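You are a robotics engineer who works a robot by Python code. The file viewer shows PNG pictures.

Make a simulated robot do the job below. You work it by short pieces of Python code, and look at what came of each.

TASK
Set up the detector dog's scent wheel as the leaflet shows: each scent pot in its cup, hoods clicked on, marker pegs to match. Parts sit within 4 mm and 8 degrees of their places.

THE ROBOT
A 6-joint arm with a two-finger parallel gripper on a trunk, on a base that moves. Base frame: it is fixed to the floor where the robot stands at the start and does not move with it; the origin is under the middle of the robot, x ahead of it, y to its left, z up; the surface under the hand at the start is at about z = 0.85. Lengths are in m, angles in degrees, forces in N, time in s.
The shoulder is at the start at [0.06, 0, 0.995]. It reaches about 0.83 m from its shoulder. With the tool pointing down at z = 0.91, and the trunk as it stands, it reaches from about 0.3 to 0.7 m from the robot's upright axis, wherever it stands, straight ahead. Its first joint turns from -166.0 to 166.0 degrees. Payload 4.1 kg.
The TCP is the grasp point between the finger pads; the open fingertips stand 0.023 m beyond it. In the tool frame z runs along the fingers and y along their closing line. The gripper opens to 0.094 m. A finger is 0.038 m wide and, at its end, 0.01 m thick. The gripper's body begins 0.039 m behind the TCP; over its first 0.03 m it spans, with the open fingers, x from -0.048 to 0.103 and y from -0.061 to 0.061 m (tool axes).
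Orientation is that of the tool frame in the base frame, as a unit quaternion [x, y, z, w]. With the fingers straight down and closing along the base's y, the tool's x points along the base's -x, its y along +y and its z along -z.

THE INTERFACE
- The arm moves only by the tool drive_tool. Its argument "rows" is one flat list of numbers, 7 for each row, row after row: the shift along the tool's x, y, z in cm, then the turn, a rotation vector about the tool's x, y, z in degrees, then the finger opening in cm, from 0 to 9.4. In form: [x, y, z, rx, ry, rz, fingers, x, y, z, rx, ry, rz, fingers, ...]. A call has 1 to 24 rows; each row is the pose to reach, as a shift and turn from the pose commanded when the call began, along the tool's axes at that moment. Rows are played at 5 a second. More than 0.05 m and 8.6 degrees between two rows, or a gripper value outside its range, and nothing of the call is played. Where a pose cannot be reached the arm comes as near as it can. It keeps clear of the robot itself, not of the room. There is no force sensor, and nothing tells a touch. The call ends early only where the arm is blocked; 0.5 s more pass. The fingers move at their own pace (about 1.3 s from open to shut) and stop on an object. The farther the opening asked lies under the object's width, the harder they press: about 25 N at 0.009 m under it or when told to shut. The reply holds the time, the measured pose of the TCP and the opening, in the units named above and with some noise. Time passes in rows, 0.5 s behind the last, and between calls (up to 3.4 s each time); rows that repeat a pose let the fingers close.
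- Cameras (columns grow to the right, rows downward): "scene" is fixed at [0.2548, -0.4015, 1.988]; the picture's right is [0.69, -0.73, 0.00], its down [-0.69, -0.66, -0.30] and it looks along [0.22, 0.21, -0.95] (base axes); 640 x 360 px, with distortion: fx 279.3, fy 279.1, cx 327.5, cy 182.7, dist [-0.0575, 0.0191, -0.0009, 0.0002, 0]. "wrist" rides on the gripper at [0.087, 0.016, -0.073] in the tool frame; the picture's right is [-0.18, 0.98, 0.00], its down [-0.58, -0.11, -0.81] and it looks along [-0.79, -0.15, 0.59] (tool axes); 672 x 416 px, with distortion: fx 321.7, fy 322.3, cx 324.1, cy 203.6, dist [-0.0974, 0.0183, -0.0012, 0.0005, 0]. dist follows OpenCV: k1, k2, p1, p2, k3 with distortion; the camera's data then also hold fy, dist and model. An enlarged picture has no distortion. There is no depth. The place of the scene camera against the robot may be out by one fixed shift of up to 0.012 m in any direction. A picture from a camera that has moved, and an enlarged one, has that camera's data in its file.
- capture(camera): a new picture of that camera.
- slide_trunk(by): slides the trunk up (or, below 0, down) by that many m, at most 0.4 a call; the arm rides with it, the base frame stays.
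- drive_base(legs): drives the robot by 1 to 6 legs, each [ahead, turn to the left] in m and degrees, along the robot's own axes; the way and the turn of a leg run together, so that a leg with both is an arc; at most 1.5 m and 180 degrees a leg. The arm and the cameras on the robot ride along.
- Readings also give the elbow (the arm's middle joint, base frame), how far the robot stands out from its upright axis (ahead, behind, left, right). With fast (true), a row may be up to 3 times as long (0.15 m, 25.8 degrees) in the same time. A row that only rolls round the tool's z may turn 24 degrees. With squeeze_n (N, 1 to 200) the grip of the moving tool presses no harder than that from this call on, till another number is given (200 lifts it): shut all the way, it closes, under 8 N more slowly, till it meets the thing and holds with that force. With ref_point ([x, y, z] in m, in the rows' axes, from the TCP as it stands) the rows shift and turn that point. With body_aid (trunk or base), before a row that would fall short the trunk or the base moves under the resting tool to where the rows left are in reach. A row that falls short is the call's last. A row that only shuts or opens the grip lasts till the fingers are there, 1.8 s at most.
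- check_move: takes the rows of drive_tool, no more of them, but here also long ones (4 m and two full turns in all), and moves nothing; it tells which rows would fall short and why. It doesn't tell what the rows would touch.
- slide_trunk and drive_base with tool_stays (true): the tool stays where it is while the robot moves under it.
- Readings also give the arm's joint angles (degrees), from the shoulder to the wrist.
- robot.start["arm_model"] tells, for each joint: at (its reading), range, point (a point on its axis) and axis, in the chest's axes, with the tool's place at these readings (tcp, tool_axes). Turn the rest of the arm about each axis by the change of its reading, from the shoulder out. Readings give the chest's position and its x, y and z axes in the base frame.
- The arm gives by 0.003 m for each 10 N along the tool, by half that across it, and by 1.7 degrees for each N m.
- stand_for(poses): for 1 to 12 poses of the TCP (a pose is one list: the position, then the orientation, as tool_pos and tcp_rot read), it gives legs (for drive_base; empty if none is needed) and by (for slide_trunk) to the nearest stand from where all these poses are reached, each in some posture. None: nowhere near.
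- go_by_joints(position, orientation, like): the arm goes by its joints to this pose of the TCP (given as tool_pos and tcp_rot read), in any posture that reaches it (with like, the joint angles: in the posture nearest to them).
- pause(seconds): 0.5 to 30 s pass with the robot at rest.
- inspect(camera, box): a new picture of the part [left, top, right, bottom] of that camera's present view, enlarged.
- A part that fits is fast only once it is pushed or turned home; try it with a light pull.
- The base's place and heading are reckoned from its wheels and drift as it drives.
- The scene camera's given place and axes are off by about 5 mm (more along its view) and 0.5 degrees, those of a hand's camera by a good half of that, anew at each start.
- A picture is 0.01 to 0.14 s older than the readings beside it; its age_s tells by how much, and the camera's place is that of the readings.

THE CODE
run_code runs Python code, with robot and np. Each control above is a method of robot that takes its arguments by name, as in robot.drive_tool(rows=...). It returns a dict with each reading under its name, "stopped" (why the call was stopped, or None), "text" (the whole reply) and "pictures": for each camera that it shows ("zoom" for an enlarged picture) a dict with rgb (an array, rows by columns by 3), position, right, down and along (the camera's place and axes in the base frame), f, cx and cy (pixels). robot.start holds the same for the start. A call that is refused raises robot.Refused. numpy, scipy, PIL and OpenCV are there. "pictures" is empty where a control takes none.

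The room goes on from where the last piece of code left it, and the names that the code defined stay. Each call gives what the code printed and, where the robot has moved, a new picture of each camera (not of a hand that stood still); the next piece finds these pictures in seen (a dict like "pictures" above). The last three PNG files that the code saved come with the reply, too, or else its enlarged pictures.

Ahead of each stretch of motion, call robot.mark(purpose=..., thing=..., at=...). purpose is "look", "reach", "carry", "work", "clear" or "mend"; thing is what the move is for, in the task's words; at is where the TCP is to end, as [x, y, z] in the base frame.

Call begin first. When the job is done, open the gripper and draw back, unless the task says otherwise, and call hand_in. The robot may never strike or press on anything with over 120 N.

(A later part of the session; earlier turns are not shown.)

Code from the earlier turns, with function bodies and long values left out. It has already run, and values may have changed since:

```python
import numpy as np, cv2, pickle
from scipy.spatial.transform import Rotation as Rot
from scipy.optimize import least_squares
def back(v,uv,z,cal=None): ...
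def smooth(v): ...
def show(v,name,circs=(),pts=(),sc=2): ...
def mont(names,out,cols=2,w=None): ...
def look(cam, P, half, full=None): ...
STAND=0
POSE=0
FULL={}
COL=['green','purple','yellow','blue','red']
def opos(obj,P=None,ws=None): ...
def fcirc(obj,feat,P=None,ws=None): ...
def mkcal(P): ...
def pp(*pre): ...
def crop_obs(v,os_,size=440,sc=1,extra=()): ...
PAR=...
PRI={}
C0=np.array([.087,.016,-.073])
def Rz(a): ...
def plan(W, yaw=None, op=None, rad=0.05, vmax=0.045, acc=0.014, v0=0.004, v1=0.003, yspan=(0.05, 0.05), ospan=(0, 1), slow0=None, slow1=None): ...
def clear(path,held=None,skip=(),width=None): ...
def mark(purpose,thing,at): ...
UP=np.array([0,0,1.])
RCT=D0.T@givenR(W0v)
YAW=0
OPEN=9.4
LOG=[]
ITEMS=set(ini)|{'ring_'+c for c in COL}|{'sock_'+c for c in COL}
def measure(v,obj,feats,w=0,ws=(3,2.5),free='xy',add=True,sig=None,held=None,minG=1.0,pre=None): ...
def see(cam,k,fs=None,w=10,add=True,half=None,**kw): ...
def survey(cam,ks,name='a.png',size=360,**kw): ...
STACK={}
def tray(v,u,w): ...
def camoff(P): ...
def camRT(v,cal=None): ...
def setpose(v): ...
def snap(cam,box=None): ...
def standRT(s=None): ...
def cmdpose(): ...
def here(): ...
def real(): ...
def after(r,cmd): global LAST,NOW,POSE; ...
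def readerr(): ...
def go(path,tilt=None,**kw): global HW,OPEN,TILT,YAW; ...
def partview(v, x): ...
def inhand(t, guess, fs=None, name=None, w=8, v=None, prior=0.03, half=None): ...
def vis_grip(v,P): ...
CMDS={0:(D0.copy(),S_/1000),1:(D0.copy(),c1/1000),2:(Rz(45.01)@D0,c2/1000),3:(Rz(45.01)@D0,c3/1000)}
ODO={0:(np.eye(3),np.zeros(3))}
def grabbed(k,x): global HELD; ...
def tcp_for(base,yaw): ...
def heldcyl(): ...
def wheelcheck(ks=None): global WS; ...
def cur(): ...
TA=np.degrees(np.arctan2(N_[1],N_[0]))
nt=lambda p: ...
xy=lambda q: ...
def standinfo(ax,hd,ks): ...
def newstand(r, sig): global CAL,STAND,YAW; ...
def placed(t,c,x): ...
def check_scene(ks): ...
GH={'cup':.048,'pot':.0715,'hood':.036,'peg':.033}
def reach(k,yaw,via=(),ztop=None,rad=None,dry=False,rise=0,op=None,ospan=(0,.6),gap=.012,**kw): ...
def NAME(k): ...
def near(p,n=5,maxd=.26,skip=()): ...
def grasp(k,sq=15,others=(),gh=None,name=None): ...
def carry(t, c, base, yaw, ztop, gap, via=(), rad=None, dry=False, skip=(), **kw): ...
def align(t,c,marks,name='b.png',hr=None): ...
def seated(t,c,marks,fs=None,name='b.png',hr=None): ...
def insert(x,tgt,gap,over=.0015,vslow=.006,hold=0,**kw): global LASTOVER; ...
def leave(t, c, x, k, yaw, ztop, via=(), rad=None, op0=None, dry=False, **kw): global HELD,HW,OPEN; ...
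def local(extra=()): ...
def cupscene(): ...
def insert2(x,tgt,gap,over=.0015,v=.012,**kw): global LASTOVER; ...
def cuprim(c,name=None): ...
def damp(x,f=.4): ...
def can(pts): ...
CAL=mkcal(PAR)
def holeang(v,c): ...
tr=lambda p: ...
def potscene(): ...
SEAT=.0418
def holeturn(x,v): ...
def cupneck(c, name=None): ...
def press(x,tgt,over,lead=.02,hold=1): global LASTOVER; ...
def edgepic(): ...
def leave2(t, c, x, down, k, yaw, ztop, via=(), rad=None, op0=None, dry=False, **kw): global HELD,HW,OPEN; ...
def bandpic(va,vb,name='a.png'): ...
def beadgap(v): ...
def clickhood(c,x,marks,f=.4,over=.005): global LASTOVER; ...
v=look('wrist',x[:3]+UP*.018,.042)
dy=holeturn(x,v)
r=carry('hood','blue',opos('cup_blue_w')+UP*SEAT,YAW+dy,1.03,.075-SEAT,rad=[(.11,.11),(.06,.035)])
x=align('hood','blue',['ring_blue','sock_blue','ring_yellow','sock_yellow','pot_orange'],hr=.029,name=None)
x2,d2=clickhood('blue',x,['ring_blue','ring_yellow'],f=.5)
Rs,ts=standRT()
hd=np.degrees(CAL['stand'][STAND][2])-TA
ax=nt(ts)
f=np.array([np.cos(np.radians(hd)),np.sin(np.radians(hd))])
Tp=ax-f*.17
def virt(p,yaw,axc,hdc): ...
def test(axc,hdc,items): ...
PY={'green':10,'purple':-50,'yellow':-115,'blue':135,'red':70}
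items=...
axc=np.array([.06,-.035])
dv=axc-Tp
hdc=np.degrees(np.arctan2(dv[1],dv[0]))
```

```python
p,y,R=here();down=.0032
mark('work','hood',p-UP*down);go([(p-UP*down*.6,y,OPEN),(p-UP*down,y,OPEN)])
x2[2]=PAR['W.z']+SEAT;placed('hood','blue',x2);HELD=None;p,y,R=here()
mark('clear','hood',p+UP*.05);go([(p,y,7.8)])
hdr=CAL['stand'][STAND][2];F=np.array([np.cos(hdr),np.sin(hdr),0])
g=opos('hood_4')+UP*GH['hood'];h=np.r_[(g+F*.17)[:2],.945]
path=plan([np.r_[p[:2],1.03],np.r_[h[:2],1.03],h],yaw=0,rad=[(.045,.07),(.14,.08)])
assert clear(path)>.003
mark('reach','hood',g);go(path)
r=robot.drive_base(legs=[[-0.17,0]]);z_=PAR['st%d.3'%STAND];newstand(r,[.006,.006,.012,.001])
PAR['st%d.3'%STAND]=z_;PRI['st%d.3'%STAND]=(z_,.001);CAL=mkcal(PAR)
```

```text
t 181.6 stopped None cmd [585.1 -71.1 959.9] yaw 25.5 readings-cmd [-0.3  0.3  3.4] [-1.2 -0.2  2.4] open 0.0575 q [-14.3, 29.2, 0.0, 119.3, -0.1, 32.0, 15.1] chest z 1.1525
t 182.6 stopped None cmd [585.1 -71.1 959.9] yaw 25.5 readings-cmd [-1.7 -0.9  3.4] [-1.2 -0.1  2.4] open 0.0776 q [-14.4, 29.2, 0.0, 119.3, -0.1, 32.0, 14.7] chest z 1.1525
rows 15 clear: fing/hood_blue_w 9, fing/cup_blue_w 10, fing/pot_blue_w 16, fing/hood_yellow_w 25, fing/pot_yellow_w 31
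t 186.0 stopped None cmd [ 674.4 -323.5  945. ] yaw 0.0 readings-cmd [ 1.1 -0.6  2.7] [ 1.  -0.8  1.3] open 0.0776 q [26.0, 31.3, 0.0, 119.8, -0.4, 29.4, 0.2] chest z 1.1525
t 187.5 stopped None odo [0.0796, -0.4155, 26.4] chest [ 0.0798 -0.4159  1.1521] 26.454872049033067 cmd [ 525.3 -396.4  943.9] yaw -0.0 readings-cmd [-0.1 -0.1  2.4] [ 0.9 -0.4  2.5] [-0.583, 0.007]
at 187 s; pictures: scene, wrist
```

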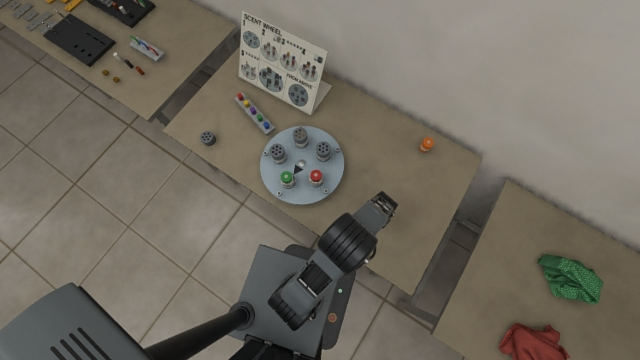

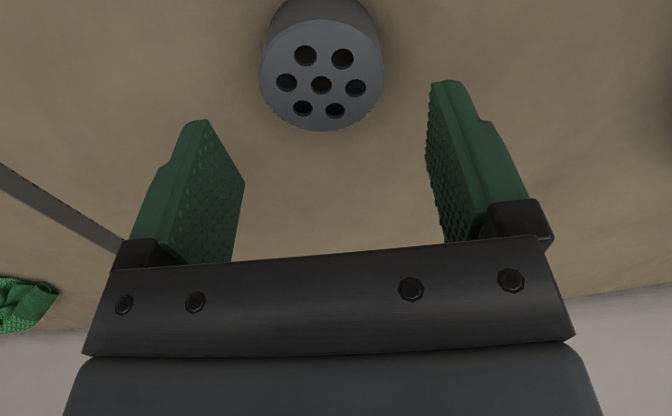

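```python
PRI['st%d.2'%STAND]=(PAR['st%d.2'%STAND],.004)
o=survey('wrist',['hood_4'],name=None,w=40,half=.05)
local(['st']);pp('st%d'%STAND,'po%d.'%POSE)
potscene()
r,x=grasp('hood_4',sq=25)
v=look('wrist',x[:3]+UP*.018,.042);dy=holeturn(x,v);print('turn needed',dy)
assert abs(r['opening']-.058)<.004
PAR['cup_red_w.x'],PAR['cup_red_w.y']=opos('ring_red')[:2]+[.0011,.0002]
r=carry('hood','red',opos('cup_red_w')+UP*SEAT,YAW+dy,1.03,.076-SEAT,rad=[(.11,.09),(.06,.035)])
o=survey('wrist',['sock_red','ring_purple','ring_yellow','sock_blue','ring_blue'],name=None,w=25,held=heldcyl());local(['st']);pp('st%d'%STAND)
x=align('hood','red',['ring_red','sock_red','ring_purple'],hr=.029,name=None)
res=cupneck('red','c.png')
print('hood - cup',(x[:3]-opos('cup_red_w'))*1000,'lean',np.degrees(x[3:]),'tracking',(real()[0]-here()[0])*1000)
```

```text
hood_4 hole[2.77 0.82 n120/120 e0.21] sh[3.04 0.74 n54/60 e0.35] bot[3.59 0.52 n14/18 e0.27]
BA chi 10.6 obs 3 par 10 bad []
po77.0 -0.02(0.50); po77.1 -0.00(0.50); po77.2 0.34(0.45); po77.3 0.85(1.04); po77.4 1.38(1.06); po77.5 -0.00(1.20); st4.0 81.94(0.54); st4.1 -425.92(1.76); st4.2 458.04(3.84); st4.3 160.91(0.48)
green pot off ring [0.79 0.69] 1 cup off ring [[0.74, 0.55], [1.0, 0.93]]
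red pot off ring [2.04 0.11] 1 cup off ring [[1.22, 0.34], [1.57, 0.62]]
hood_4 hole[0.08 0.05 n120/120 e0.32] sh[-0.04 0.03 n55/60 e0.17] bot[-0.07 0.22 n21/27 e0.26]
BA chi 25.1 obs 6 par 6 bad []
tracking [-0.01  0.05 -0.04]
rows 5 clear: fing/hood_4 9, body/hood_4 35
t 189.6 stopped None cmd [ 522.  -398.7  884.1] yaw -0.0 readings-cmd [-0.7 -2.3  2.5] [ 1.3 -1.   1.7] open 0.0578 q [26.2, 41.4, 0.0, 117.6, -0.6, 21.4, 0.3] chest z 1.1527
in hand: tool frame [ 0.32 -0.18 31.76] lean (tool x,y) deg [ 0.28 -0.29] {'hole': (120, 0.17), 'sh': (56, 0.09), 'bot': (58, 0.08)}
turn needed 26.72149641857974
rows 15 clear: held/pot_red_w 10, fing/pot_red_w 17, held/cup_red_w 26, fing/cup_red_w 35, fing/pot_green_w 52
t 193.1 stopped None cmd [ 485.5 -124.9  995.8] yaw 26.7 readings-cmd [-0.6 -1.5  1.2] [-2.7 -1.   1. ] open 0.0578 q [-12.0, 31.5, 0.0, 107.0, -0.1, 41.9, 11.1] chest z 1.1527
sock_red top_in[-0.04 -0.50 n58/72 e0.42] top_out[-0.01 -0.49 n51/67 e0.41]
ring_purple top_in[0.65 2.57 n27/27 e0.10] top_out[0.74 2.44 n40/58 e0.37] low_out[0.77 2.33 n30/42 e0.22]
BA chi 29.8 obs 11 par 16 bad []
st4.0 82.79(0.42); st4.1 -426.82(0.58); st4.2 460.80(1.10); st4.3 159.88(0.35)
wheel turn deg [('purple', 0.01), ('yellow', -0.01), ('blue', -0.01), ('red', -0.0)]
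ring_red top_out[0.10 -0.13 n27/28 e0.27]
sock_red top_in[0.00 0.02 n70/72 e0.17] top_out[-0.00 0.02 n68/68 e0.25]
ring_purple top_in[-0.03 0.02 n27/27 e0.17] top_out[0.02 -0.01 n57/57 e0.15] low_out[0.05 -0.01 n37/42 e0.16]
BA chi 14.2 obs 11 par 6 bad []
po79.0 0.50(0.17); po79.1 0.58(0.11); po79.2 -0.67(0.09); po79.3 -4.04(0.46); po79.4 -0.27(0.99); po79.5 0.70(0.24)
in hand: tool frame [ 0.35 -0.18 31.73] lean (tool x,y) deg [ 0.26 -0.29] {'hole': (120, 0.1), 'sh': (58, 0.11), 'bot': (59, 0.13)}
cup [('rim in', [-0.11, -0.27], 60, 60, 0.1), ('bead', [-0.09, -0.25], 44, 60, 0.3), ('bore', [-0.66, -0.42], 60, 60, 0.41)]
hood - cup [ 0.5064  0.4107 74.2569] lean [ 0.1449 -0.112 ] tracking [ 0.504   0.3455 -0.7458]
at 193 s; pictures: scene, wrist, c.png
```

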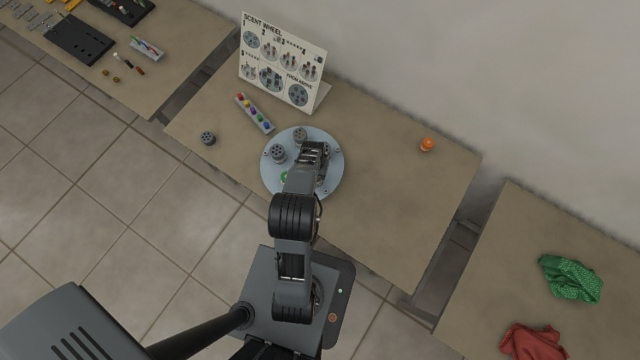

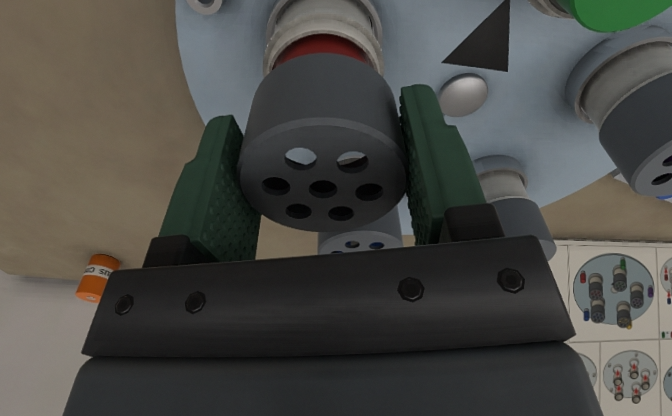

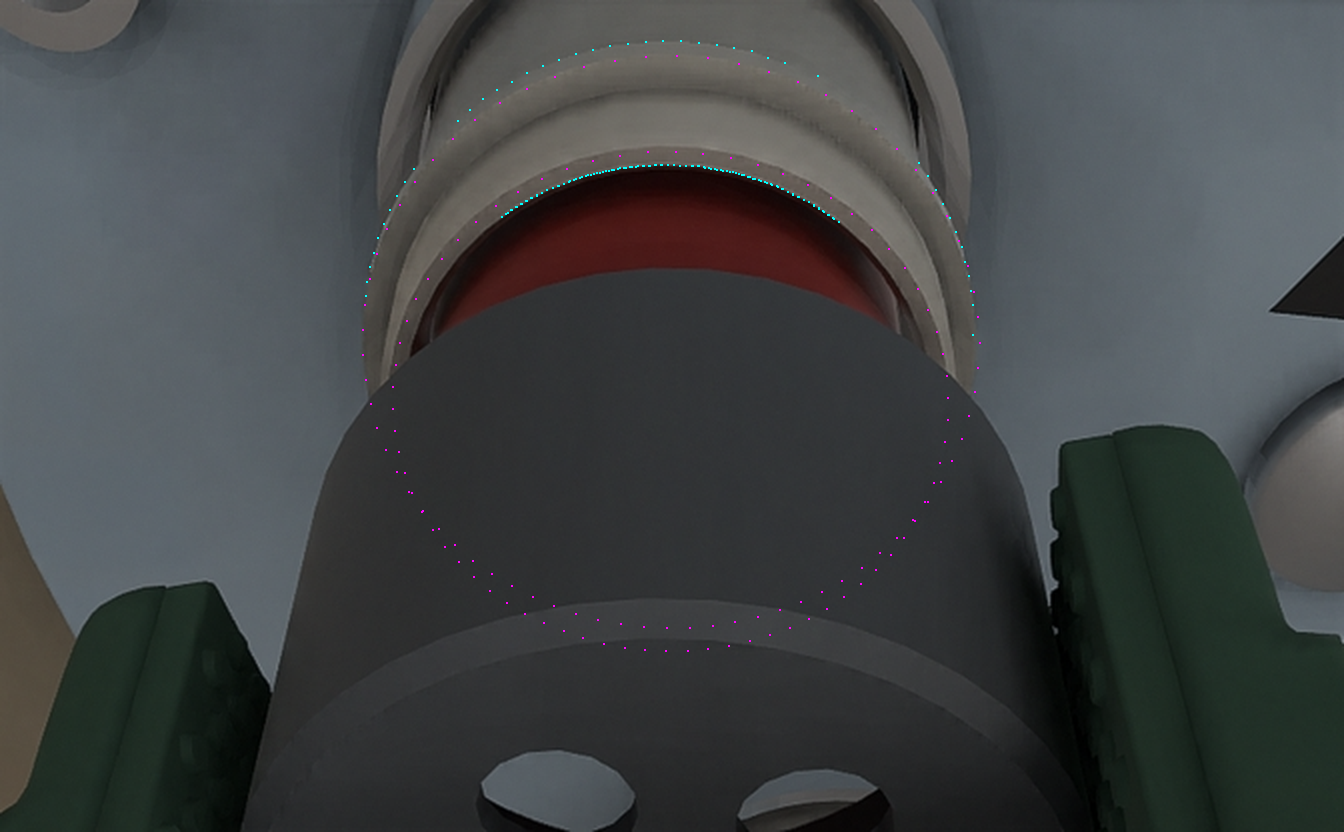

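```python
PAR['cup_red_w.x'],PAR['cup_red_w.y']=opos('ring_red')[:2]+[.0007,0]
x2,d2=clickhood('red',x,['ring_red','sock_red','ring_purple','ring_yellow'],f=.3)
```

```text
press by [ -0.76  -0.51 -32.46] lean [ 0.14 -0.11]
t 194.9 stopped None cmd [ 484.8 -125.2  957.4] yaw 26.9 readings-cmd [-2.7 -0.9  6. ] [-1.5 -1.   6.2] open 0.0578 q [-11.9, 35.8, 0.0, 107.0, -0.2, 37.7, 11.1] chest z 1.1529
ring_red top_out[-0.10 0.24 n53/57 e0.17] low_out[-0.11 0.24 n30/49 e0.19]
sock_red top_in[-0.12 0.29 n117/120 e0.09] top_out[-0.12 0.29 n119/120 e0.18] low_out[0.17 0.13 n28/30 e0.46]
ring_purple top_in[-0.17 0.35 n18/18 e0.09] top_out[-0.09 0.36 n35/35 e0.12] low_out[0.02 0.34 n24/31 e0.13]
BA chi 46.8 obs 8 par 6 bad [('sock_red', 'low_out', 'w', 80, np.float64(6.6))]
BA chi 4.4 obs 7 par 6 bad []
po80.0 0.46(0.21); po80.1 0.41(0.11); po80.2 4.33(0.13); po80.3 -4.64(0.53); po80.4 -1.22(1.58); po80.5 0.53(0.34)
in hand: tool frame [ 0.28 -0.18 31.75] lean (tool x,y) deg [ 0.3  -0.29] {'hole': (120, 0.09), 'sh': (58, 0.11), 'bot': (60, 0.09)}
part - place [ 0.97 -0.11 41.84] lean [ 0.13 -0.21]
t 195.8 stopped None cmd [ 484.8 -125.2  965.4] yaw 26.9 readings-cmd [-1.4 -0.2  2.6] [-2.  -1.4  2.5] open 0.0578 q [-11.9, 35.1, 0.0, 107.2, -0.1, 38.1, 11.1] chest z 1.1527
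ring_red top_out[-0.08 -0.18 n55/57 e0.35] low_out[-0.04 -0.17 n22/41 e0.17]
sock_red top_in[-0.15 0.02 n117/120 e0.26] top_out[-0.15 0.04 n113/120 e0.49] low_out[0.14 -0.18 n24/26 e0.38]
ring_purple top_in[-0.21 -0.77 n19/19 e0.10] top_out[-0.17 -0.75 n36/36 e0.14] low_out[-0.01 -0.71 n25/31 e0.16]
BA chi 45.2 obs 8 par 6 bad [('sock_red', 'low_out', 'w', 81, np.float64(6.1))]
BA chi 4.8 obs 7 par 6 bad []
po81.0 0.40(0.21); po81.1 0.50(0.11); po81.2 -0.18(0.13); po81.3 -4.47(0.53); po81.4 -0.96(1.56); po81.5 0.56(0.33)
in hand: tool frame [ 0.29 -0.18 31.74] lean (tool x,y) deg [ 0.3  -0.29] {'hole': (120, 0.09), 'sh': (58, 0.12), 'bot': (60, 0.09)}
part - place [ 0.88 -0.01 45.32] lean [ 0.13 -0.19]
at 196 s; pictures: scene, wrist, a.png
```

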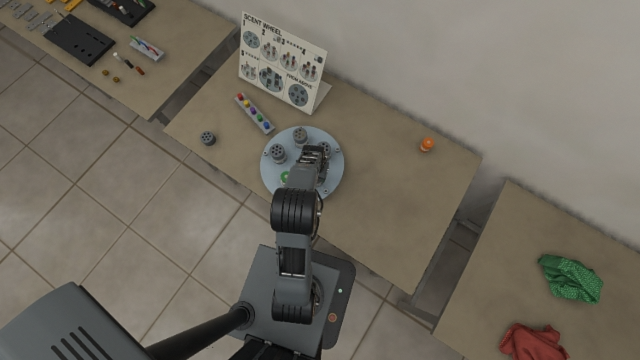

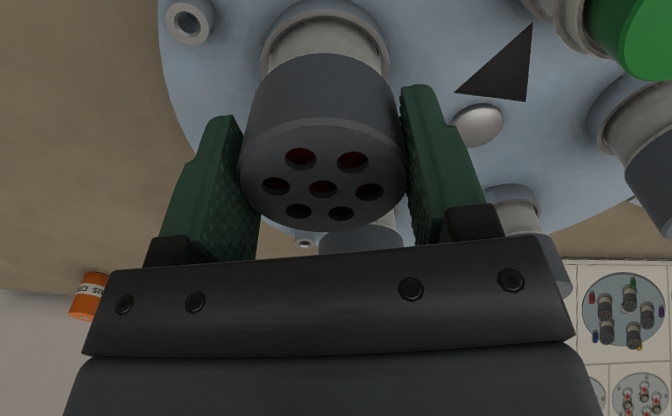

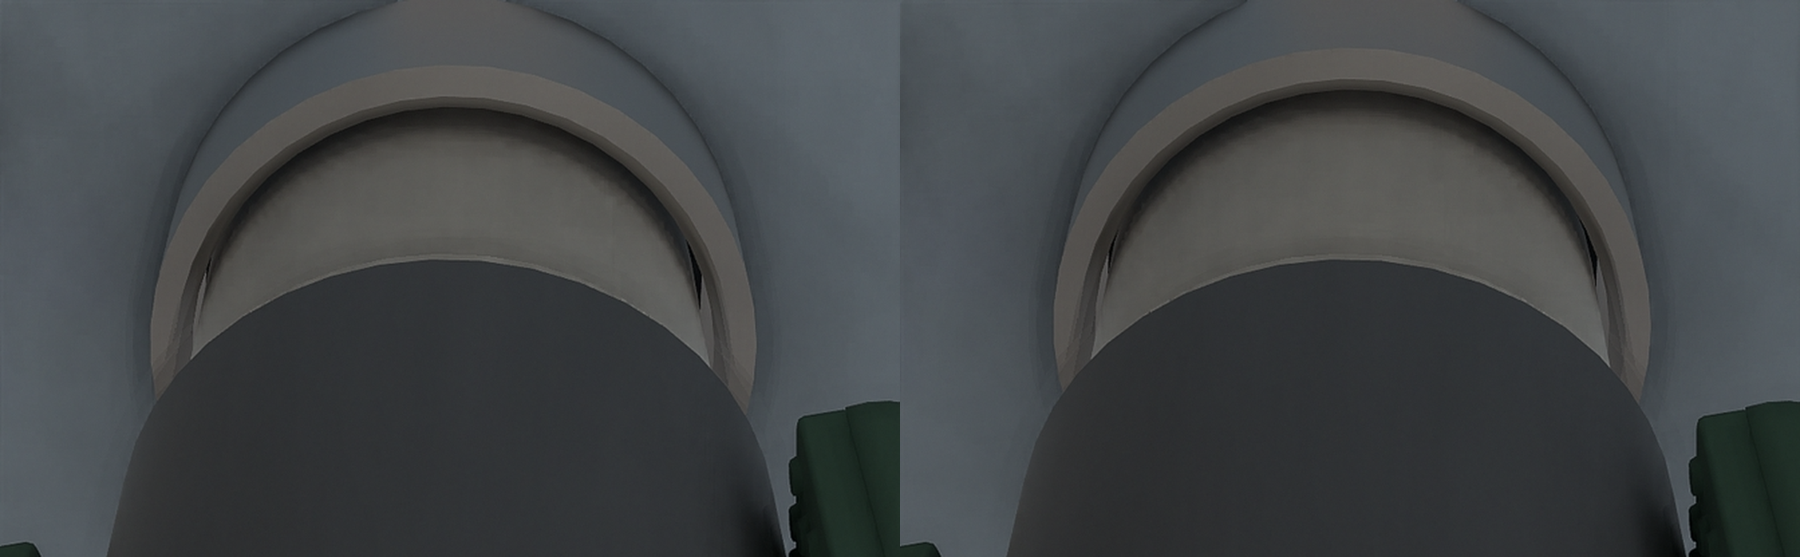

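```python
p,y,R=here();down=.004
mark('work','hood',p-UP*down);go([(p-UP*down*.6,y,OPEN),(p-UP*down,y,OPEN)])
x2[2]=PAR['W.z']+SEAT;placed('hood','red',x2);HELD=None;p,y,R=here()
mark('clear','hood',np.r_[p[:2],1.04]);go([(p,y,7.8)])
path=plan([np.r_[p[:2],1.04]],vmax=.035);assert clear(path)>.003;go(path)
Rs,ts=standRT();hd=np.degrees(CAL['stand'][STAND][2])-TA;ax=nt(ts)
dv=axc-ax;hdc=np.degrees(np.arctan2(dv[1],dv[0]));print(ax,hd,hdc,np.linalg.norm(dv),'leg',np.linalg.norm(ax-[.316,-.698]))
mark('reach','hood',opos('hood_L')+UP*GH['hood'])
r=robot.drive_base(legs=[[0,round(hdc-hd,1)],[round(float(np.linalg.norm(dv)),3),0]]);z_=PAR['st%d.3'%STAND];newstand(r,[.015,.015,.03,.001])
PAR['st%d.3'%STAND]=z_;PRI['st%d.3'%STAND]=(z_,.0015);CAL=mkcal(PAR);print(nt(standRT()[1]),np.degrees(CAL['stand'][STAND][2])-TA)
```

```text
t 196.6 stopped None cmd [ 484.8 -125.2  961.4] yaw 26.9 readings-cmd [-0.2 -1.4  2.8] [-0.4 -0.6  1.8] open 0.0578 q [-11.9, 35.6, 0.0, 107.1, -0.1, 37.7, 11.0] chest z 1.1527
t 197.6 stopped None cmd [ 484.8 -125.2  961.4] yaw 26.9 readings-cmd [-0.2 -1.2  2.7] [-0.4 -0.5  1.7] open 0.0778 q [-11.9, 35.6, 0.0, 107.1, -0.1, 37.7, 11.0] chest z 1.1527
rows 5 clear: fing/hood_red_w 9, fing/cup_red_w 10, fing/pot_red_w 16, fing/pot_green_w 31, fing/cup_green_w 32
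t 199.0 stopped None cmd [ 484.8 -125.2 1040. ] yaw 26.9 readings-cmd [-1.1 -1.5  3.3] [-1.7 -0.3  3.6] open 0.0778 q [-11.8, 26.1, 0.0, 106.1, -0.1, 48.2, 10.9] chest z 1.1527
[ 0.0026 -0.4348] 15.77306443979898 81.8352874999449 0.4038636594924927 leg 0.4092459723118526
t 204.3 stopped None odo [0.0706, -0.0214, 92.0] chest [ 0.0692 -0.0251  1.1522] 91.6846843178963 cmd [ -32.9  455.4 1040.1] yaw 92.1 readings-cmd [ 0.3 -2.8  2.5] [ 0.1 -1.4  2.2] [-0.583, 0.007]
[ 0.0647 -0.0488] 81.00287670866221
at 204 s; pictures: scene, wrist
```

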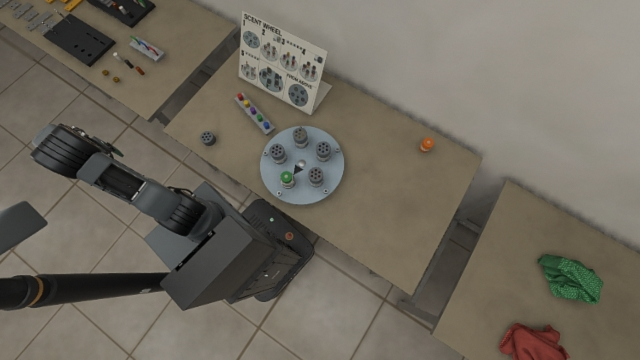

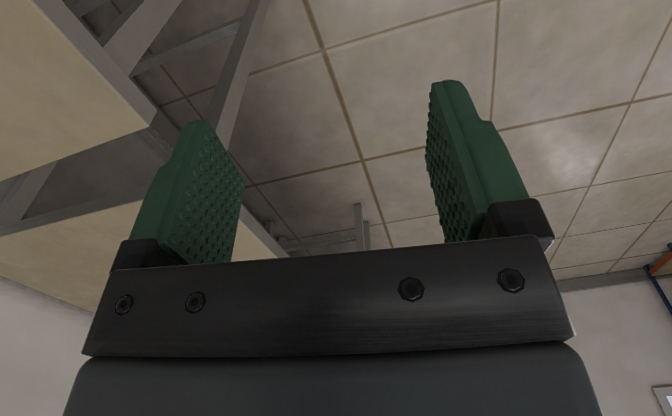

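```python
def hoodscene():
    ims=[]
    for c in COL:
        k='hood_%s_w'%c
        if k not in ITEMS: continue
        PAR[k+'.z']=PAR['W.z']+SEAT;STACK[k]=('cup_%s_w'%c,'pot_%s_w'%c,'ring_'+c)
        v=look('scene',opos(k)+UP*.01,.05);o=measure(v,k,['sh','top','bot'],w=8,add=False)
        if o:
            d=np.mean([q['d'] for q in o if q['feat']!='top'] or [o[0]['d']],0);PAR[k+'.x']+=d[0];PAR[k+'.y']+=d[1]
        g=smooth(v);
        print(c,'hood off ring',np.round((opos(k)-opos('ring_'+c))[:2]*1000,2),len(o),'holes',round(holeang(v,fcirc(k,'hole')[0]),1));ims.append(crop_obs(v,o,360))
    mont(ims,'c.png',5)
wheelcheck();hoodscene();check_scene(['hood_L']+['peg_'+c for c in COL])
r=reach('hood_L',45,ztop=1.0,rad=.12,gap=.028)
```

```text
wheel turn deg [('green', 0.04), ('purple', 0.02), ('yellow', -0.02), ('blue', -0.03), ('red', -0.01)]
purple hood off ring [0.1  0.72] 3 holes 41.0
yellow hood off ring [0.61 0.03] 3 holes 41.0
blue hood off ring [0.21 0.44] 3 holes 41.0
red hood off ring [1.15 0.11] 3 holes 41.0
hood_L hole[-0.03 -0.12 n120/120 e0.17] sh[-0.02 -0.11 n56/60 e0.21] bot[0.01 -0.08 n58/60 e0.15]
peg_green top[0.03 -0.10 n60/60 e0.15] bot[0.04 -0.11 n60/60 e0.15]
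peg_purple top[0.05 -0.09 n60/60 e0.19] bot[-0.00 -0.05 n60/60 e0.15]
peg_yellow top[-0.02 -0.04 n60/60 e0.13] bot[0.02 -0.12 n60/60 e0.17]
peg_blue top[-0.04 -0.14 n60/60 e0.13] bot[-0.03 -0.15 n60/60 e0.14]
peg_red top[-0.01 -0.14 n60/60 e0.18] bot[0.02 -0.08 n60/60 e0.13]
rows 13 clear: fing/hood_L 29, body/hood_L 89
t 207.3 stopped None cmd [295.7 368.2 938.3] yaw 45.0 readings-cmd [3.5 2.3 3.6] [1.3 0.8 4.1] open 0.0778 q [34.8, 35.2, 0.0, 113.6, -0.7, 31.6, 11.9] chest z 1.1541
at 207 s; pictures: scene, wrist, c.png
```

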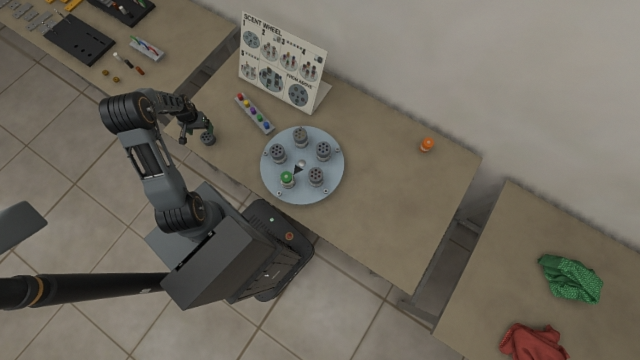

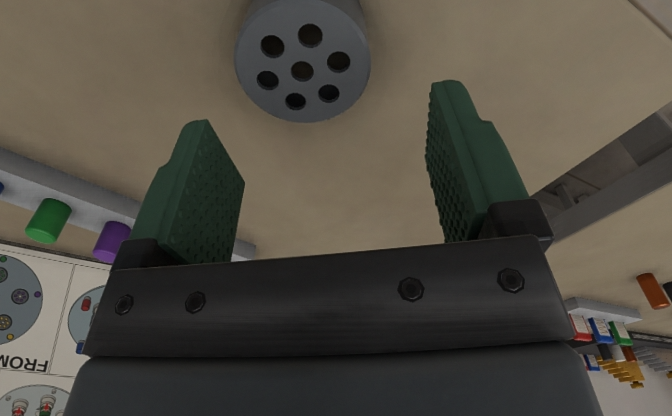

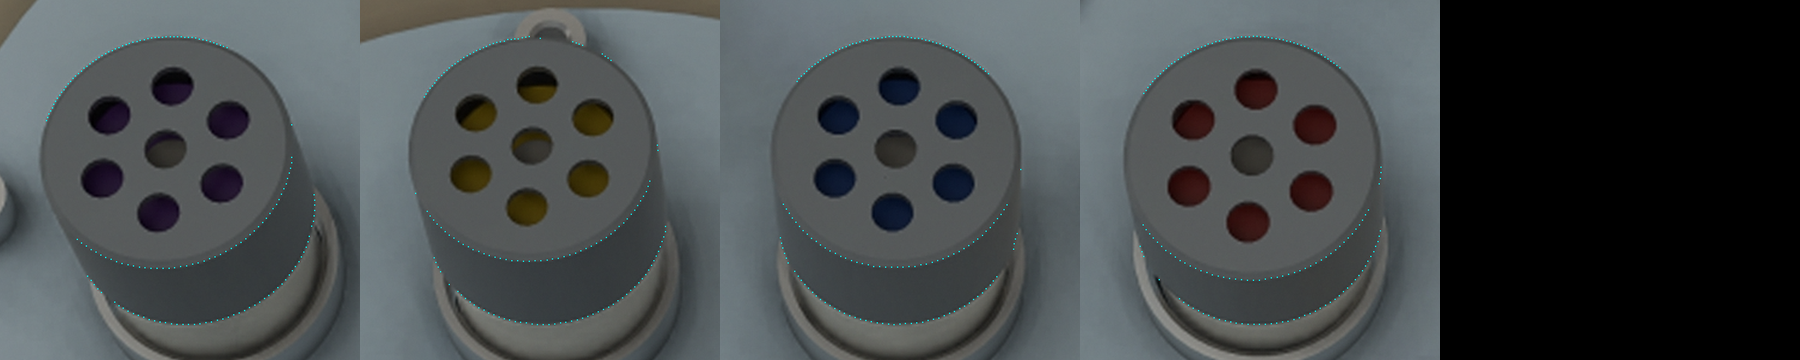

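```python
full=FULL[('wrist',POSE)]
q=back(full,[(302.5,71)],fcirc('hood_L','hole')[0][2])[0];dd=fcirc('hood_L','hole')[0]-q;print(dd)
PAR['st%d.0'%STAND]+=dd[0];PAR['st%d.1'%STAND]+=dd[1];CAL=mkcal(PAR)
o=survey('wrist',['hood_L'],name=None,w=20);local(['st'])
o=survey('wrist',['peg_green','peg_purple'],fs=['top'],name='a.png',w=40,half=.04);local(['st']);pp('st%d'%STAND,'po%d.'%POSE)
show(full,'b.png',[np.r_[fcirc('peg_'+c,f)] for c in COL for f in('top','bot')]+[np.r_[fcirc('hood_L','sh')]])
print(nt(standRT()[1]),np.degrees(CAL['stand'][STAND][2])-TA,(real()[0]-opos('hood_L'))*1000)
```

```text
[0.0044 0.0141 0.    ]
hood_L hole[0.31 -0.01 n118/120 e0.36]
BA chi 0.8 obs 1 par 10 bad []
peg_green top[-5.15 1.69 n37/60 e0.45]
BA chi 6.3 obs 2 par 10 bad []
po86.0 0.00(0.50); po86.1 0.01(0.50); po86.2 0.30(0.48); po86.3 -0.46(1.18); po86.4 -1.22(1.12); po86.5 0.01(1.20); st5.0 76.95(0.70); st5.1 -23.92(0.63); st5.2 1604.66(1.40); st5.3 162.59(0.59)
[ 0.0712 -0.0377] 81.31117836156554 [ 2.3107 13.2706 89.2822]
at 207 s; pictures: a.png, b.png
```

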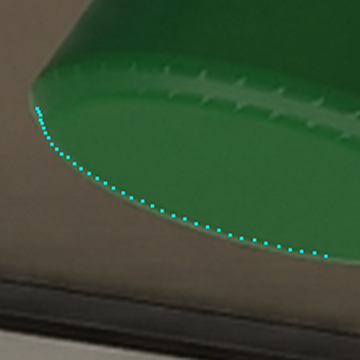

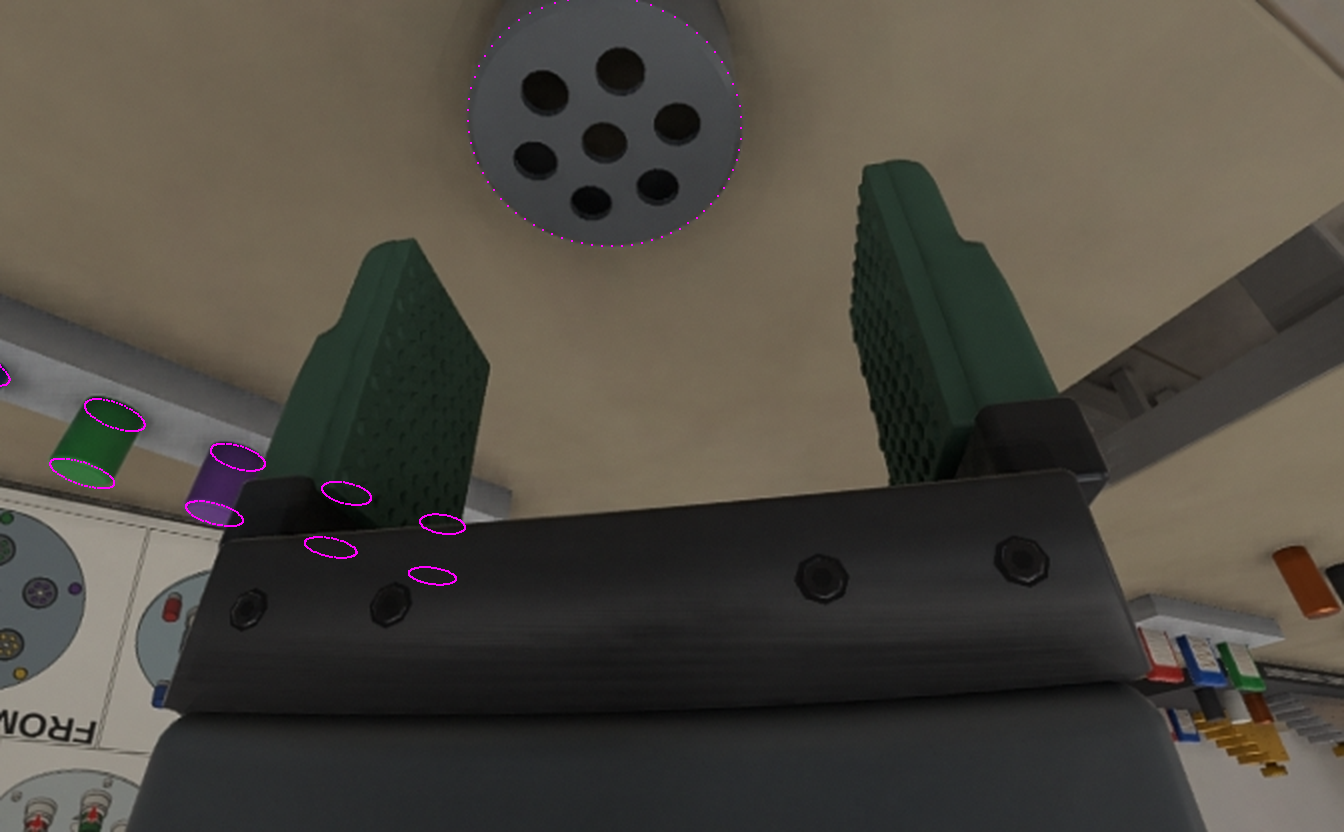

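```python
s=open('lib9.py').read().replace("def grasp(k,sq=15,others=(),gh=None,name=None):","def grasp(k,sq=15,others=(),gh=None,name=None,lead=.008):").replace("p[2]-.008],g],op=OPEN,rad=.006","p[2]-lead],g],op=OPEN,rad=lead*.75")
open('lib9.py','w').write(s);exec(s)
o=survey('wrist',['hood_L'],fs=['hole','sh','top'],name=None,w=8);local(['st']);pp('st%d'%STAND)
r,x=grasp('hood_L',sq=25,lead=.022)
v=look('wrist',x[:3]+UP*.018,.042);dy=holeturn(x,v);print('turn needed',dy)
if dy>0: dy-=60
assert abs(r['opening']-.058)<.004
r=carry('hood','green',opos('cup_green_w')+UP*SEAT,YAW+dy,1.035,.078-SEAT,via=[np.array([.40,.17,1.035])],rad=[(.11,.08),.1,(.06,.035)])
o=survey('wrist',['sock_red','sock_purple','ring_purple','ring_red'],name=None,w=30,held=heldcyl());local(['st']);pp('st%d'%STAND)
x=align('hood','green',['ring_green','sock_red','ring_purple','sock_purple','ring_red'],hr=.029,name=None)
res=cupneck('green','c.png')
print('hood - cup',(x[:3]-opos('cup_green_w'))*1000,'lean',np.degrees(x[3:]),'tracking',(real()[0]-here()[0])*1000)
```

```text
hood_L hole[-0.01 0.01 n118/120 e0.52] sh[-0.15 -0.16 n43/51 e0.27] top[-0.18 0.17 n51/60 e0.37]
BA chi 21.6 obs 5 par 10 bad []
st5.0 76.66(0.68); st5.1 -23.48(0.56); st5.2 1603.64(1.27); st5.3 162.12(0.50)
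hood_L hole[0.04 0.04 n120/120 e0.42] sh[-0.02 -0.03 n43/49 e0.19]
BA chi 26.9 obs 7 par 6 bad []
tracking [ 0.22 -0.01  0.3 ]
rows 6 clear: fing/hood_L 9, body/hood_L 35
t 209.7 stopped None cmd [295.5 368.3 883.8] yaw 45.2 readings-cmd [ 2.2 -0.1  4.3] [ 2.1 -0.6  4. ] open 0.0581 q [35.6, 42.5, 0.0, 114.8, -1.0, 23.1, 11.4] chest z 1.1541
in hand: tool frame [-1.01 -0.04 31.93] lean (tool x,y) deg [ 0.12 -0.58] {'hole': (120, 0.14), 'sh': (53, 0.1), 'bot': (58, 0.08)}
turn needed 20.37443352927105
rows 18 clear: held/pot_green_w 12, fing/pot_green_w 20, held/cup_green_w 28, held/hood_purple_w 37, fing/cup_green_w 37
t 213.8 stopped None cmd [400.6 -45.8 998. ] yaw 5.6 readings-cmd [4.  2.3 7.6] [5.5 3.6 8.3] open 0.0583 q [105.0, 16.8, 0.0, 129.9, -1.1, 33.2, -18.7] chest z 1.1541
sock_purple top_in[-0.78 -2.08 n83/120 e0.34] top_out[-0.72 -2.09 n74/120 e0.34] low_out[-0.66 -1.77 n41/60 e0.11]
ring_purple top_in[-1.75 -1.80 n17/17 e0.12] top_out[-1.62 -2.05 n41/43 e0.34] low_out[-1.57 -1.68 n39/46 e0.19]
BA chi 60.6 obs 13 par 16 bad []
st5.0 78.31(0.42); st5.1 -24.50(0.43); st5.2 1609.13(0.88); st5.3 163.13(0.37)
wheel turn deg [('green', 0.05), ('yellow', -0.01), ('blue', -0.03), ('red', -0.01)]
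ring_green top_out[0.66 0.54 n15/25 e0.46]
ring_purple top_in[-0.06 0.02 n17/17 e0.13] top_out[-0.08 -0.02 n42/42 e0.16] low_out[-0.08 0.11 n39/45 e0.13]
sock_purple top_in[-0.03 -0.01 n118/120 e0.28] top_out[-0.04 -0.01 n111/120 e0.48] low_out[0.01 0.12 n43/60 e0.26]
BA chi 46.0 obs 13 par 6 bad []
po88.0 -1.34(0.16); po88.1 0.19(0.12); po88.2 2.14(0.14); po88.3 -7.91(0.56); po88.4 -2.58(0.85); po88.5 3.60(0.35)
in hand: tool frame [-1.06 -0.06 31.9 ] lean (tool x,y) deg [ 0.13 -0.57] {'hole': (120, 0.1), 'sh': (56, 0.08), 'bot': (59, 0.12)}
cup [('rim in', [-0.1, -0.1], 60, 60, 0.09), ('bead', [-0.03, -0.06], 48, 60, 0.34), ('bore', [-0.67, -0.04], 60, 60, 0.39)]
hood - cup [ 0.7892  0.4465 81.4854] lean [ 0.1297 -0.2145] tracking [-1.124  -0.0692  2.4287]
at 214 s; pictures: scene, wrist, c.png
```

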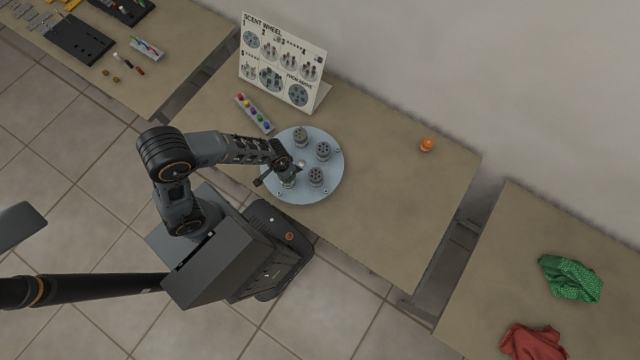

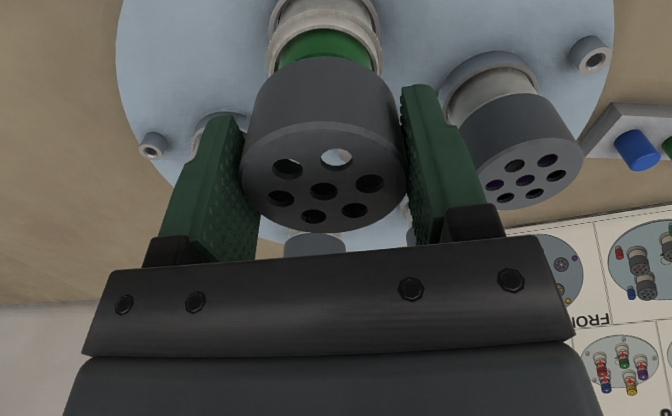

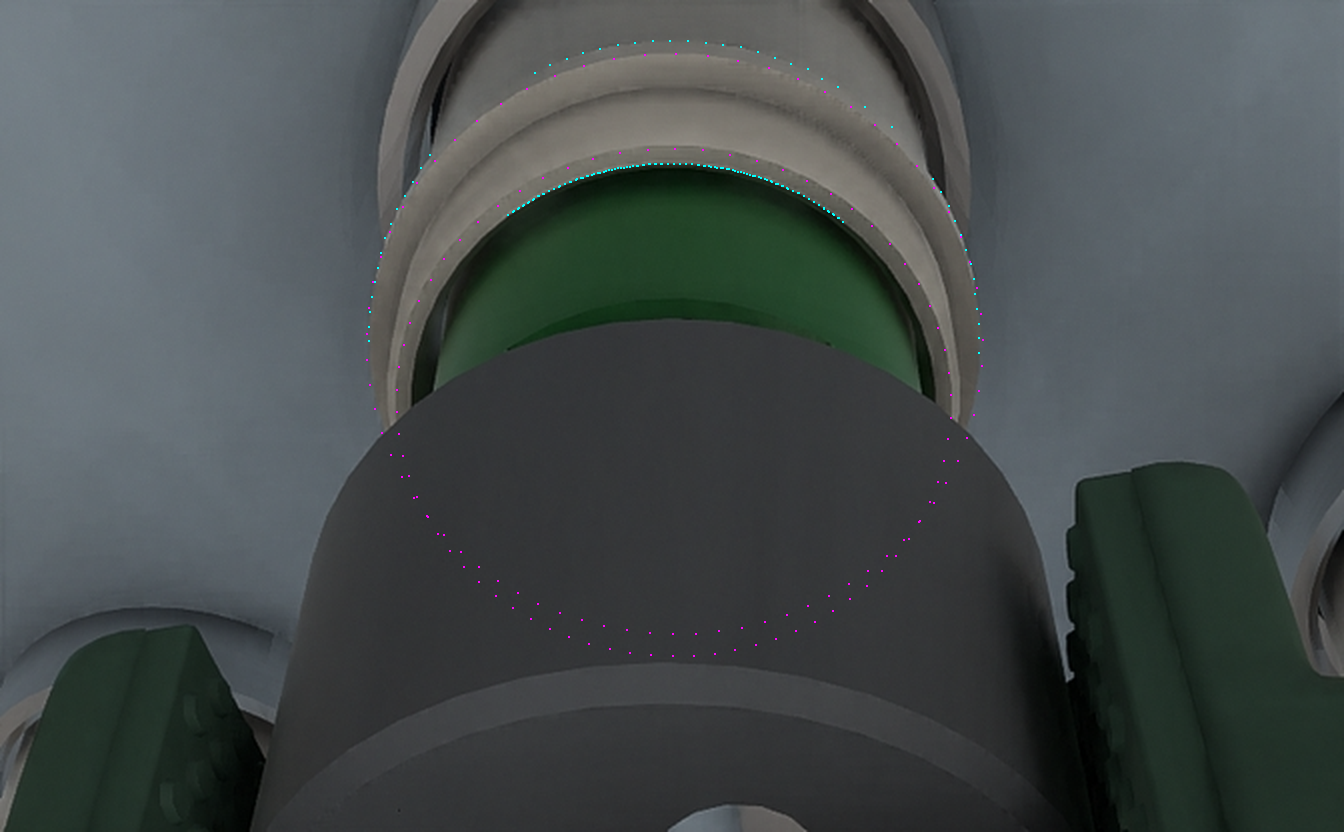

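```python
print((opos('cup_green_w')-opos('ring_green'))*1000,LAST['chest axes'])
PAR['cup_green_w.x'],PAR['cup_green_w.y']=opos('ring_green')[:2]+[.0006,.0002]
x2,d2=clickhood('green',x,['ring_green','sock_red','ring_purple','sock_purple'],f=.15)
```

```text
[0.8563 0.3424 0.    ] [[-0.0292, 0.9996, 0.0], [-0.9996, -0.0292, 0.0], [0.0, 0.0, 1.0]]
press by [ -1.21  -0.6  -39.69] lean [ 0.13 -0.21]
t 215.9 stopped None cmd [401.2 -45.6 954.4] yaw 5.9 readings-cmd [ 5.4  2.6 13.5] [ 5.2  2.7 13.7] open 0.0583 q [105.3, 23.6, 0.0, 129.9, -1.3, 26.3, -18.7] chest z 1.1531
ring_green top_out[-0.35 0.40 n53/57 e0.17] low_out[-0.11 0.03 n38/60 e0.47]
sock_red top_in[-0.64 0.92 n80/82 e0.28] top_out[-0.63 0.93 n73/73 e0.33] low_out[-0.57 0.87 n44/60 e0.14]
ring_purple top_out[-0.29 0.64 n33/33 e0.20] low_out[-0.34 0.59 n32/37 e0.14]
sock_purple top_in[-0.24 0.95 n119/120 e0.40] top_out[-0.25 0.97 n98/120 e0.43] low_out[-0.29 0.89 n53/60 e0.30]
BA chi 35.5 obs 10 par 6 bad [('ring_green', 'low_out', 'w', 89, np.float64(3.7))]
po89.0 -1.06(0.13); po89.1 0.42(0.08); po89.2 7.00(0.13); po89.3 -10.92(0.27); po89.4 -3.36(0.96); po89.5 1.91(0.18)
in hand: tool frame [-1.03 -0.03 31.93] lean (tool x,y) deg [ 0.02 -0.59] {'hole': (120, 0.09), 'sh': (56, 0.1), 'bot': (58, 0.08)}
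part - place [ 0.74 -0.02 41.72] lean [-0.04 -0.15]
t 216.8 stopped None cmd [401.2 -45.6 962.4] yaw 5.9 readings-cmd [4.9 2.6 8.8] [6.3 2.4 8.6] open 0.0583 q [105.3, 22.9, 0.0, 130.1, -1.3, 26.8, -18.7] chest z 1.1522
ring_green top_out[0.28 0.17 n54/57 e0.43] low_out[0.49 -0.20 n41/51 e0.52]
sock_red top_in[0.80 -0.61 n118/120 e0.46] top_out[0.75 -0.61 n82/93 e0.44] low_out[0.66 -0.49 n49/60 e0.27]
ring_purple top_out[0.62 0.72 n34/34 e0.15] low_out[0.55 0.62 n35/39 e0.15]
sock_purple top_in[0.66 1.04 n106/120 e0.41] top_out[0.64 1.04 n98/120 e0.50] low_out[0.60 0.93 n52/60 e0.26]
BA chi 38.4 obs 10 par 6 bad [('ring_green', 'low_out', 'w', 90, np.float64(3.7))]
po90.0 -1.07(0.13); po90.1 0.35(0.08); po90.2 1.30(0.12); po90.3 -11.46(0.27); po90.4 -3.19(0.93); po90.5 2.01(0.18)
in hand: tool frame [-1.   -0.03 31.92] lean (tool x,y) deg [-0.02 -0.59] {'hole': (120, 0.09), 'sh': (55, 0.12), 'bot': (58, 0.09)}
part - place [ 0.69 -0.14 44.01] lean [-0.08 -0.1 ]
at 217 s; pictures: scene, wrist, a.png
```

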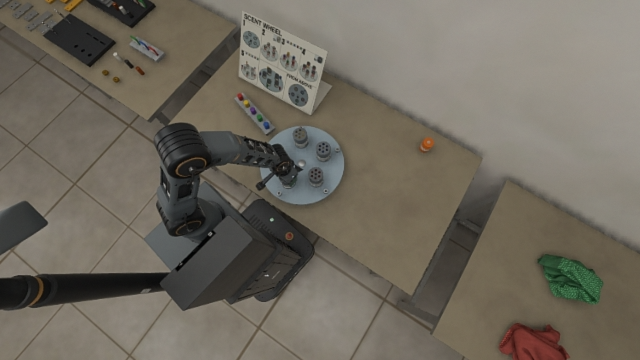

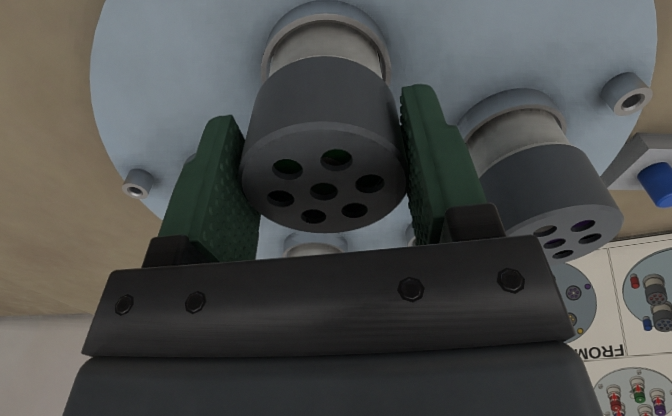

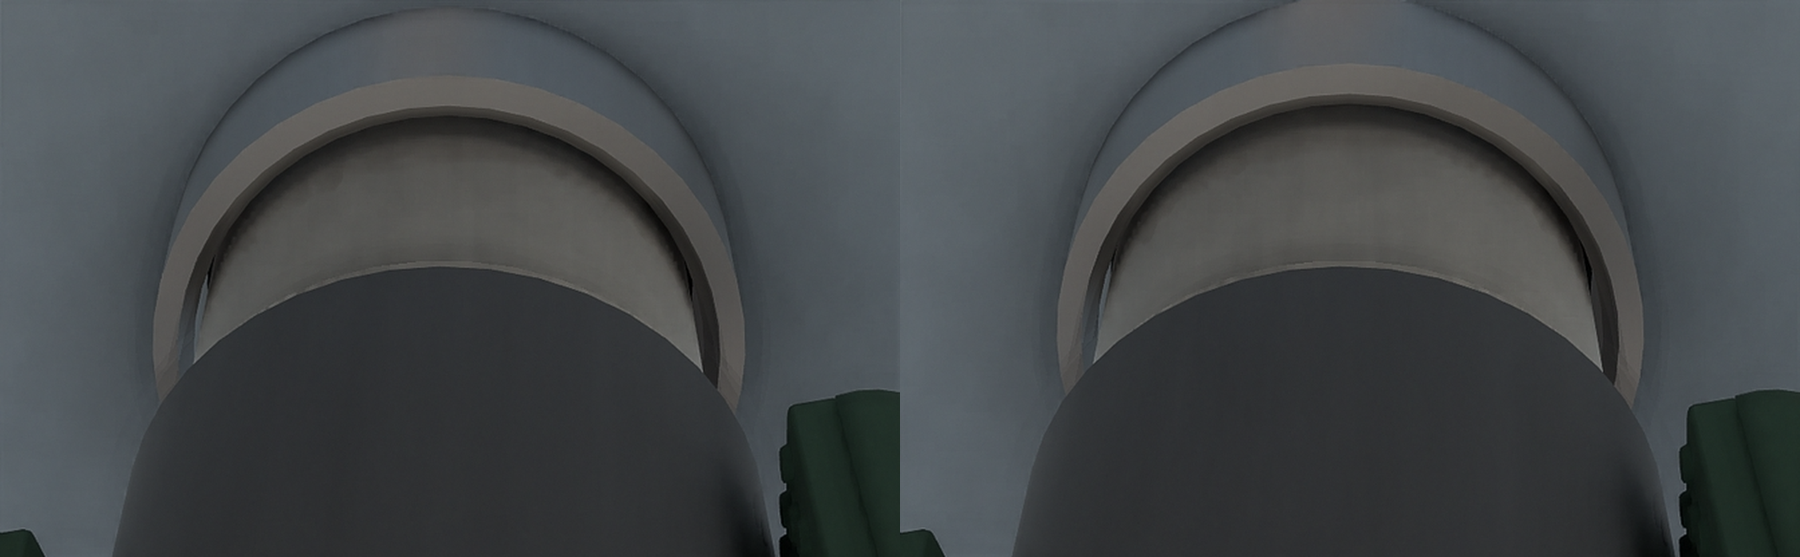

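```python
Ro,to=ODO[STAND];E=[];PP=[];QQ=[]
for l in LOG:
    if l['stand']!=STAND: continue
    n=l['pose'];R,p=CMDS[n];g=FULL[('wrist',n)]['given'];Rg=np.stack(g[1:],1)@RCT.T;U,_,Vt=np.linalg.svd(Rg);Rg=U@Vt
    e1=Rot.from_matrix(Rg@(Ro@R).T).as_rotvec()*1000;e2=Rot.from_matrix(Rot.from_quat(l['tcp_rot']).as_matrix()@(Ro@R).T).as_rotvec()*1000
    q=(np.array(g[0])-Rg@C0+np.array(l['tool_pos']))/2;pc=Ro@p+to
    print(n,np.round(e1,1),np.round(e2,1),'BA',np.round(CAL['pose'][n][3:]*1000,1),'pos',np.round(pc*1000),np.round((q-pc)*1000,1),np.round(CAL['pose'][n][:3]*1000,1));E.append((e1+e2)/2);PP.append(pc);QQ.append(q)
PP=np.array(PP);QQ=np.array(QQ);use=[0,1,2,3,5]
s=least_squares(lambda z:(Rot.from_rotvec(z[:3]).apply(PP[use]-PP[-1])+PP[-1]+z[3:]-QQ[use]).ravel()*1000,np.zeros(6));print('from positions',s.x*1000,np.abs(s.fun).max())
for l in LOG[-22:-6]:
    n=l['pose'];R,p=CMDS[n];Ro_,_=ODO[l['stand']];print(n,l['stand'],np.round(Rot.from_matrix(Rot.from_quat(l['tcp_rot']).as_matrix()@(Ro_@R).T).as_rotvec()*1000,1))
```

```text
85 [-6.1 -3.6 12. ] [-5.6 -2.9 10.6] BA [0. 0. 0.] pos [ -37.  466. 1038.] [ 0.2 -2.1  2.3] [0. 0. 0.]
86 [-8.4 -1.7  9.1] [-8.2 -1.2  8.5] BA [-1.2 -2.6 -5. ] pos [292. 379. 937.] [2.4 1.5 3.8] [ 0.3  0.2 -0.7]
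87 [-9.8 -2.2  8.6] [-10.   -2.    8.5] BA [0. 0. 0.] pos [289. 366. 880.] [ 2.2 -0.3  4.1] [ 0.2 -0.   0.3]
88 [-11.    0.2  14.5] [-12.   -0.6  13.3] BA [-7.9 -2.6  3.6] pos [393. -49. 994.] [4.7 3.  7.9] [-1.3  0.2  2.1]
89 [-9.3 -0.2 14.1] [-12.   -0.6  13.3] BA [-10.9  -3.4   1.9] pos [392. -49. 949.] [ 5.3  2.6 13.6] [-1.1  0.4  7. ]
90 [-10.1   1.3  13.8] [-12.   -0.6  13.3] BA [-11.5  -3.2   2. ] pos [392. -49. 957.] [5.6 2.5 8.7] [-1.1  0.3  1.3]
from positions [-9.0284 -3.6789  9.7166  5.6716  2.1241  8.3026] 0.785544744975053
69 3 [-6.   2.   6.4]
70 3 [-6.   4.   6.4]
71 3 [-3.3  5.4 -1.5]
72 3 [-4.3  1.1  0.5]
73 3 [-5.2  5.   0.5]
74 3 [-5.2  5.   0.5]
75 3 [-5.2  5.   8.7]
76 3 [-2.   8.   6.4]
77 4 [-2.   8.   6.6]
78 4 [-2.   8.   4.6]
79 4 [-5.8  6.9  9. ]
80 4 [-5.8  6.9  9. ]
81 4 [-5.8  6.9  9. ]
82 4 [-3.8  7.3  9. ]
83 4 [-5.8  6.9  9. ]
84 4 [-5.8  6.9  9. ]
at 217 s; pictures: none, as the robot has not moved
```

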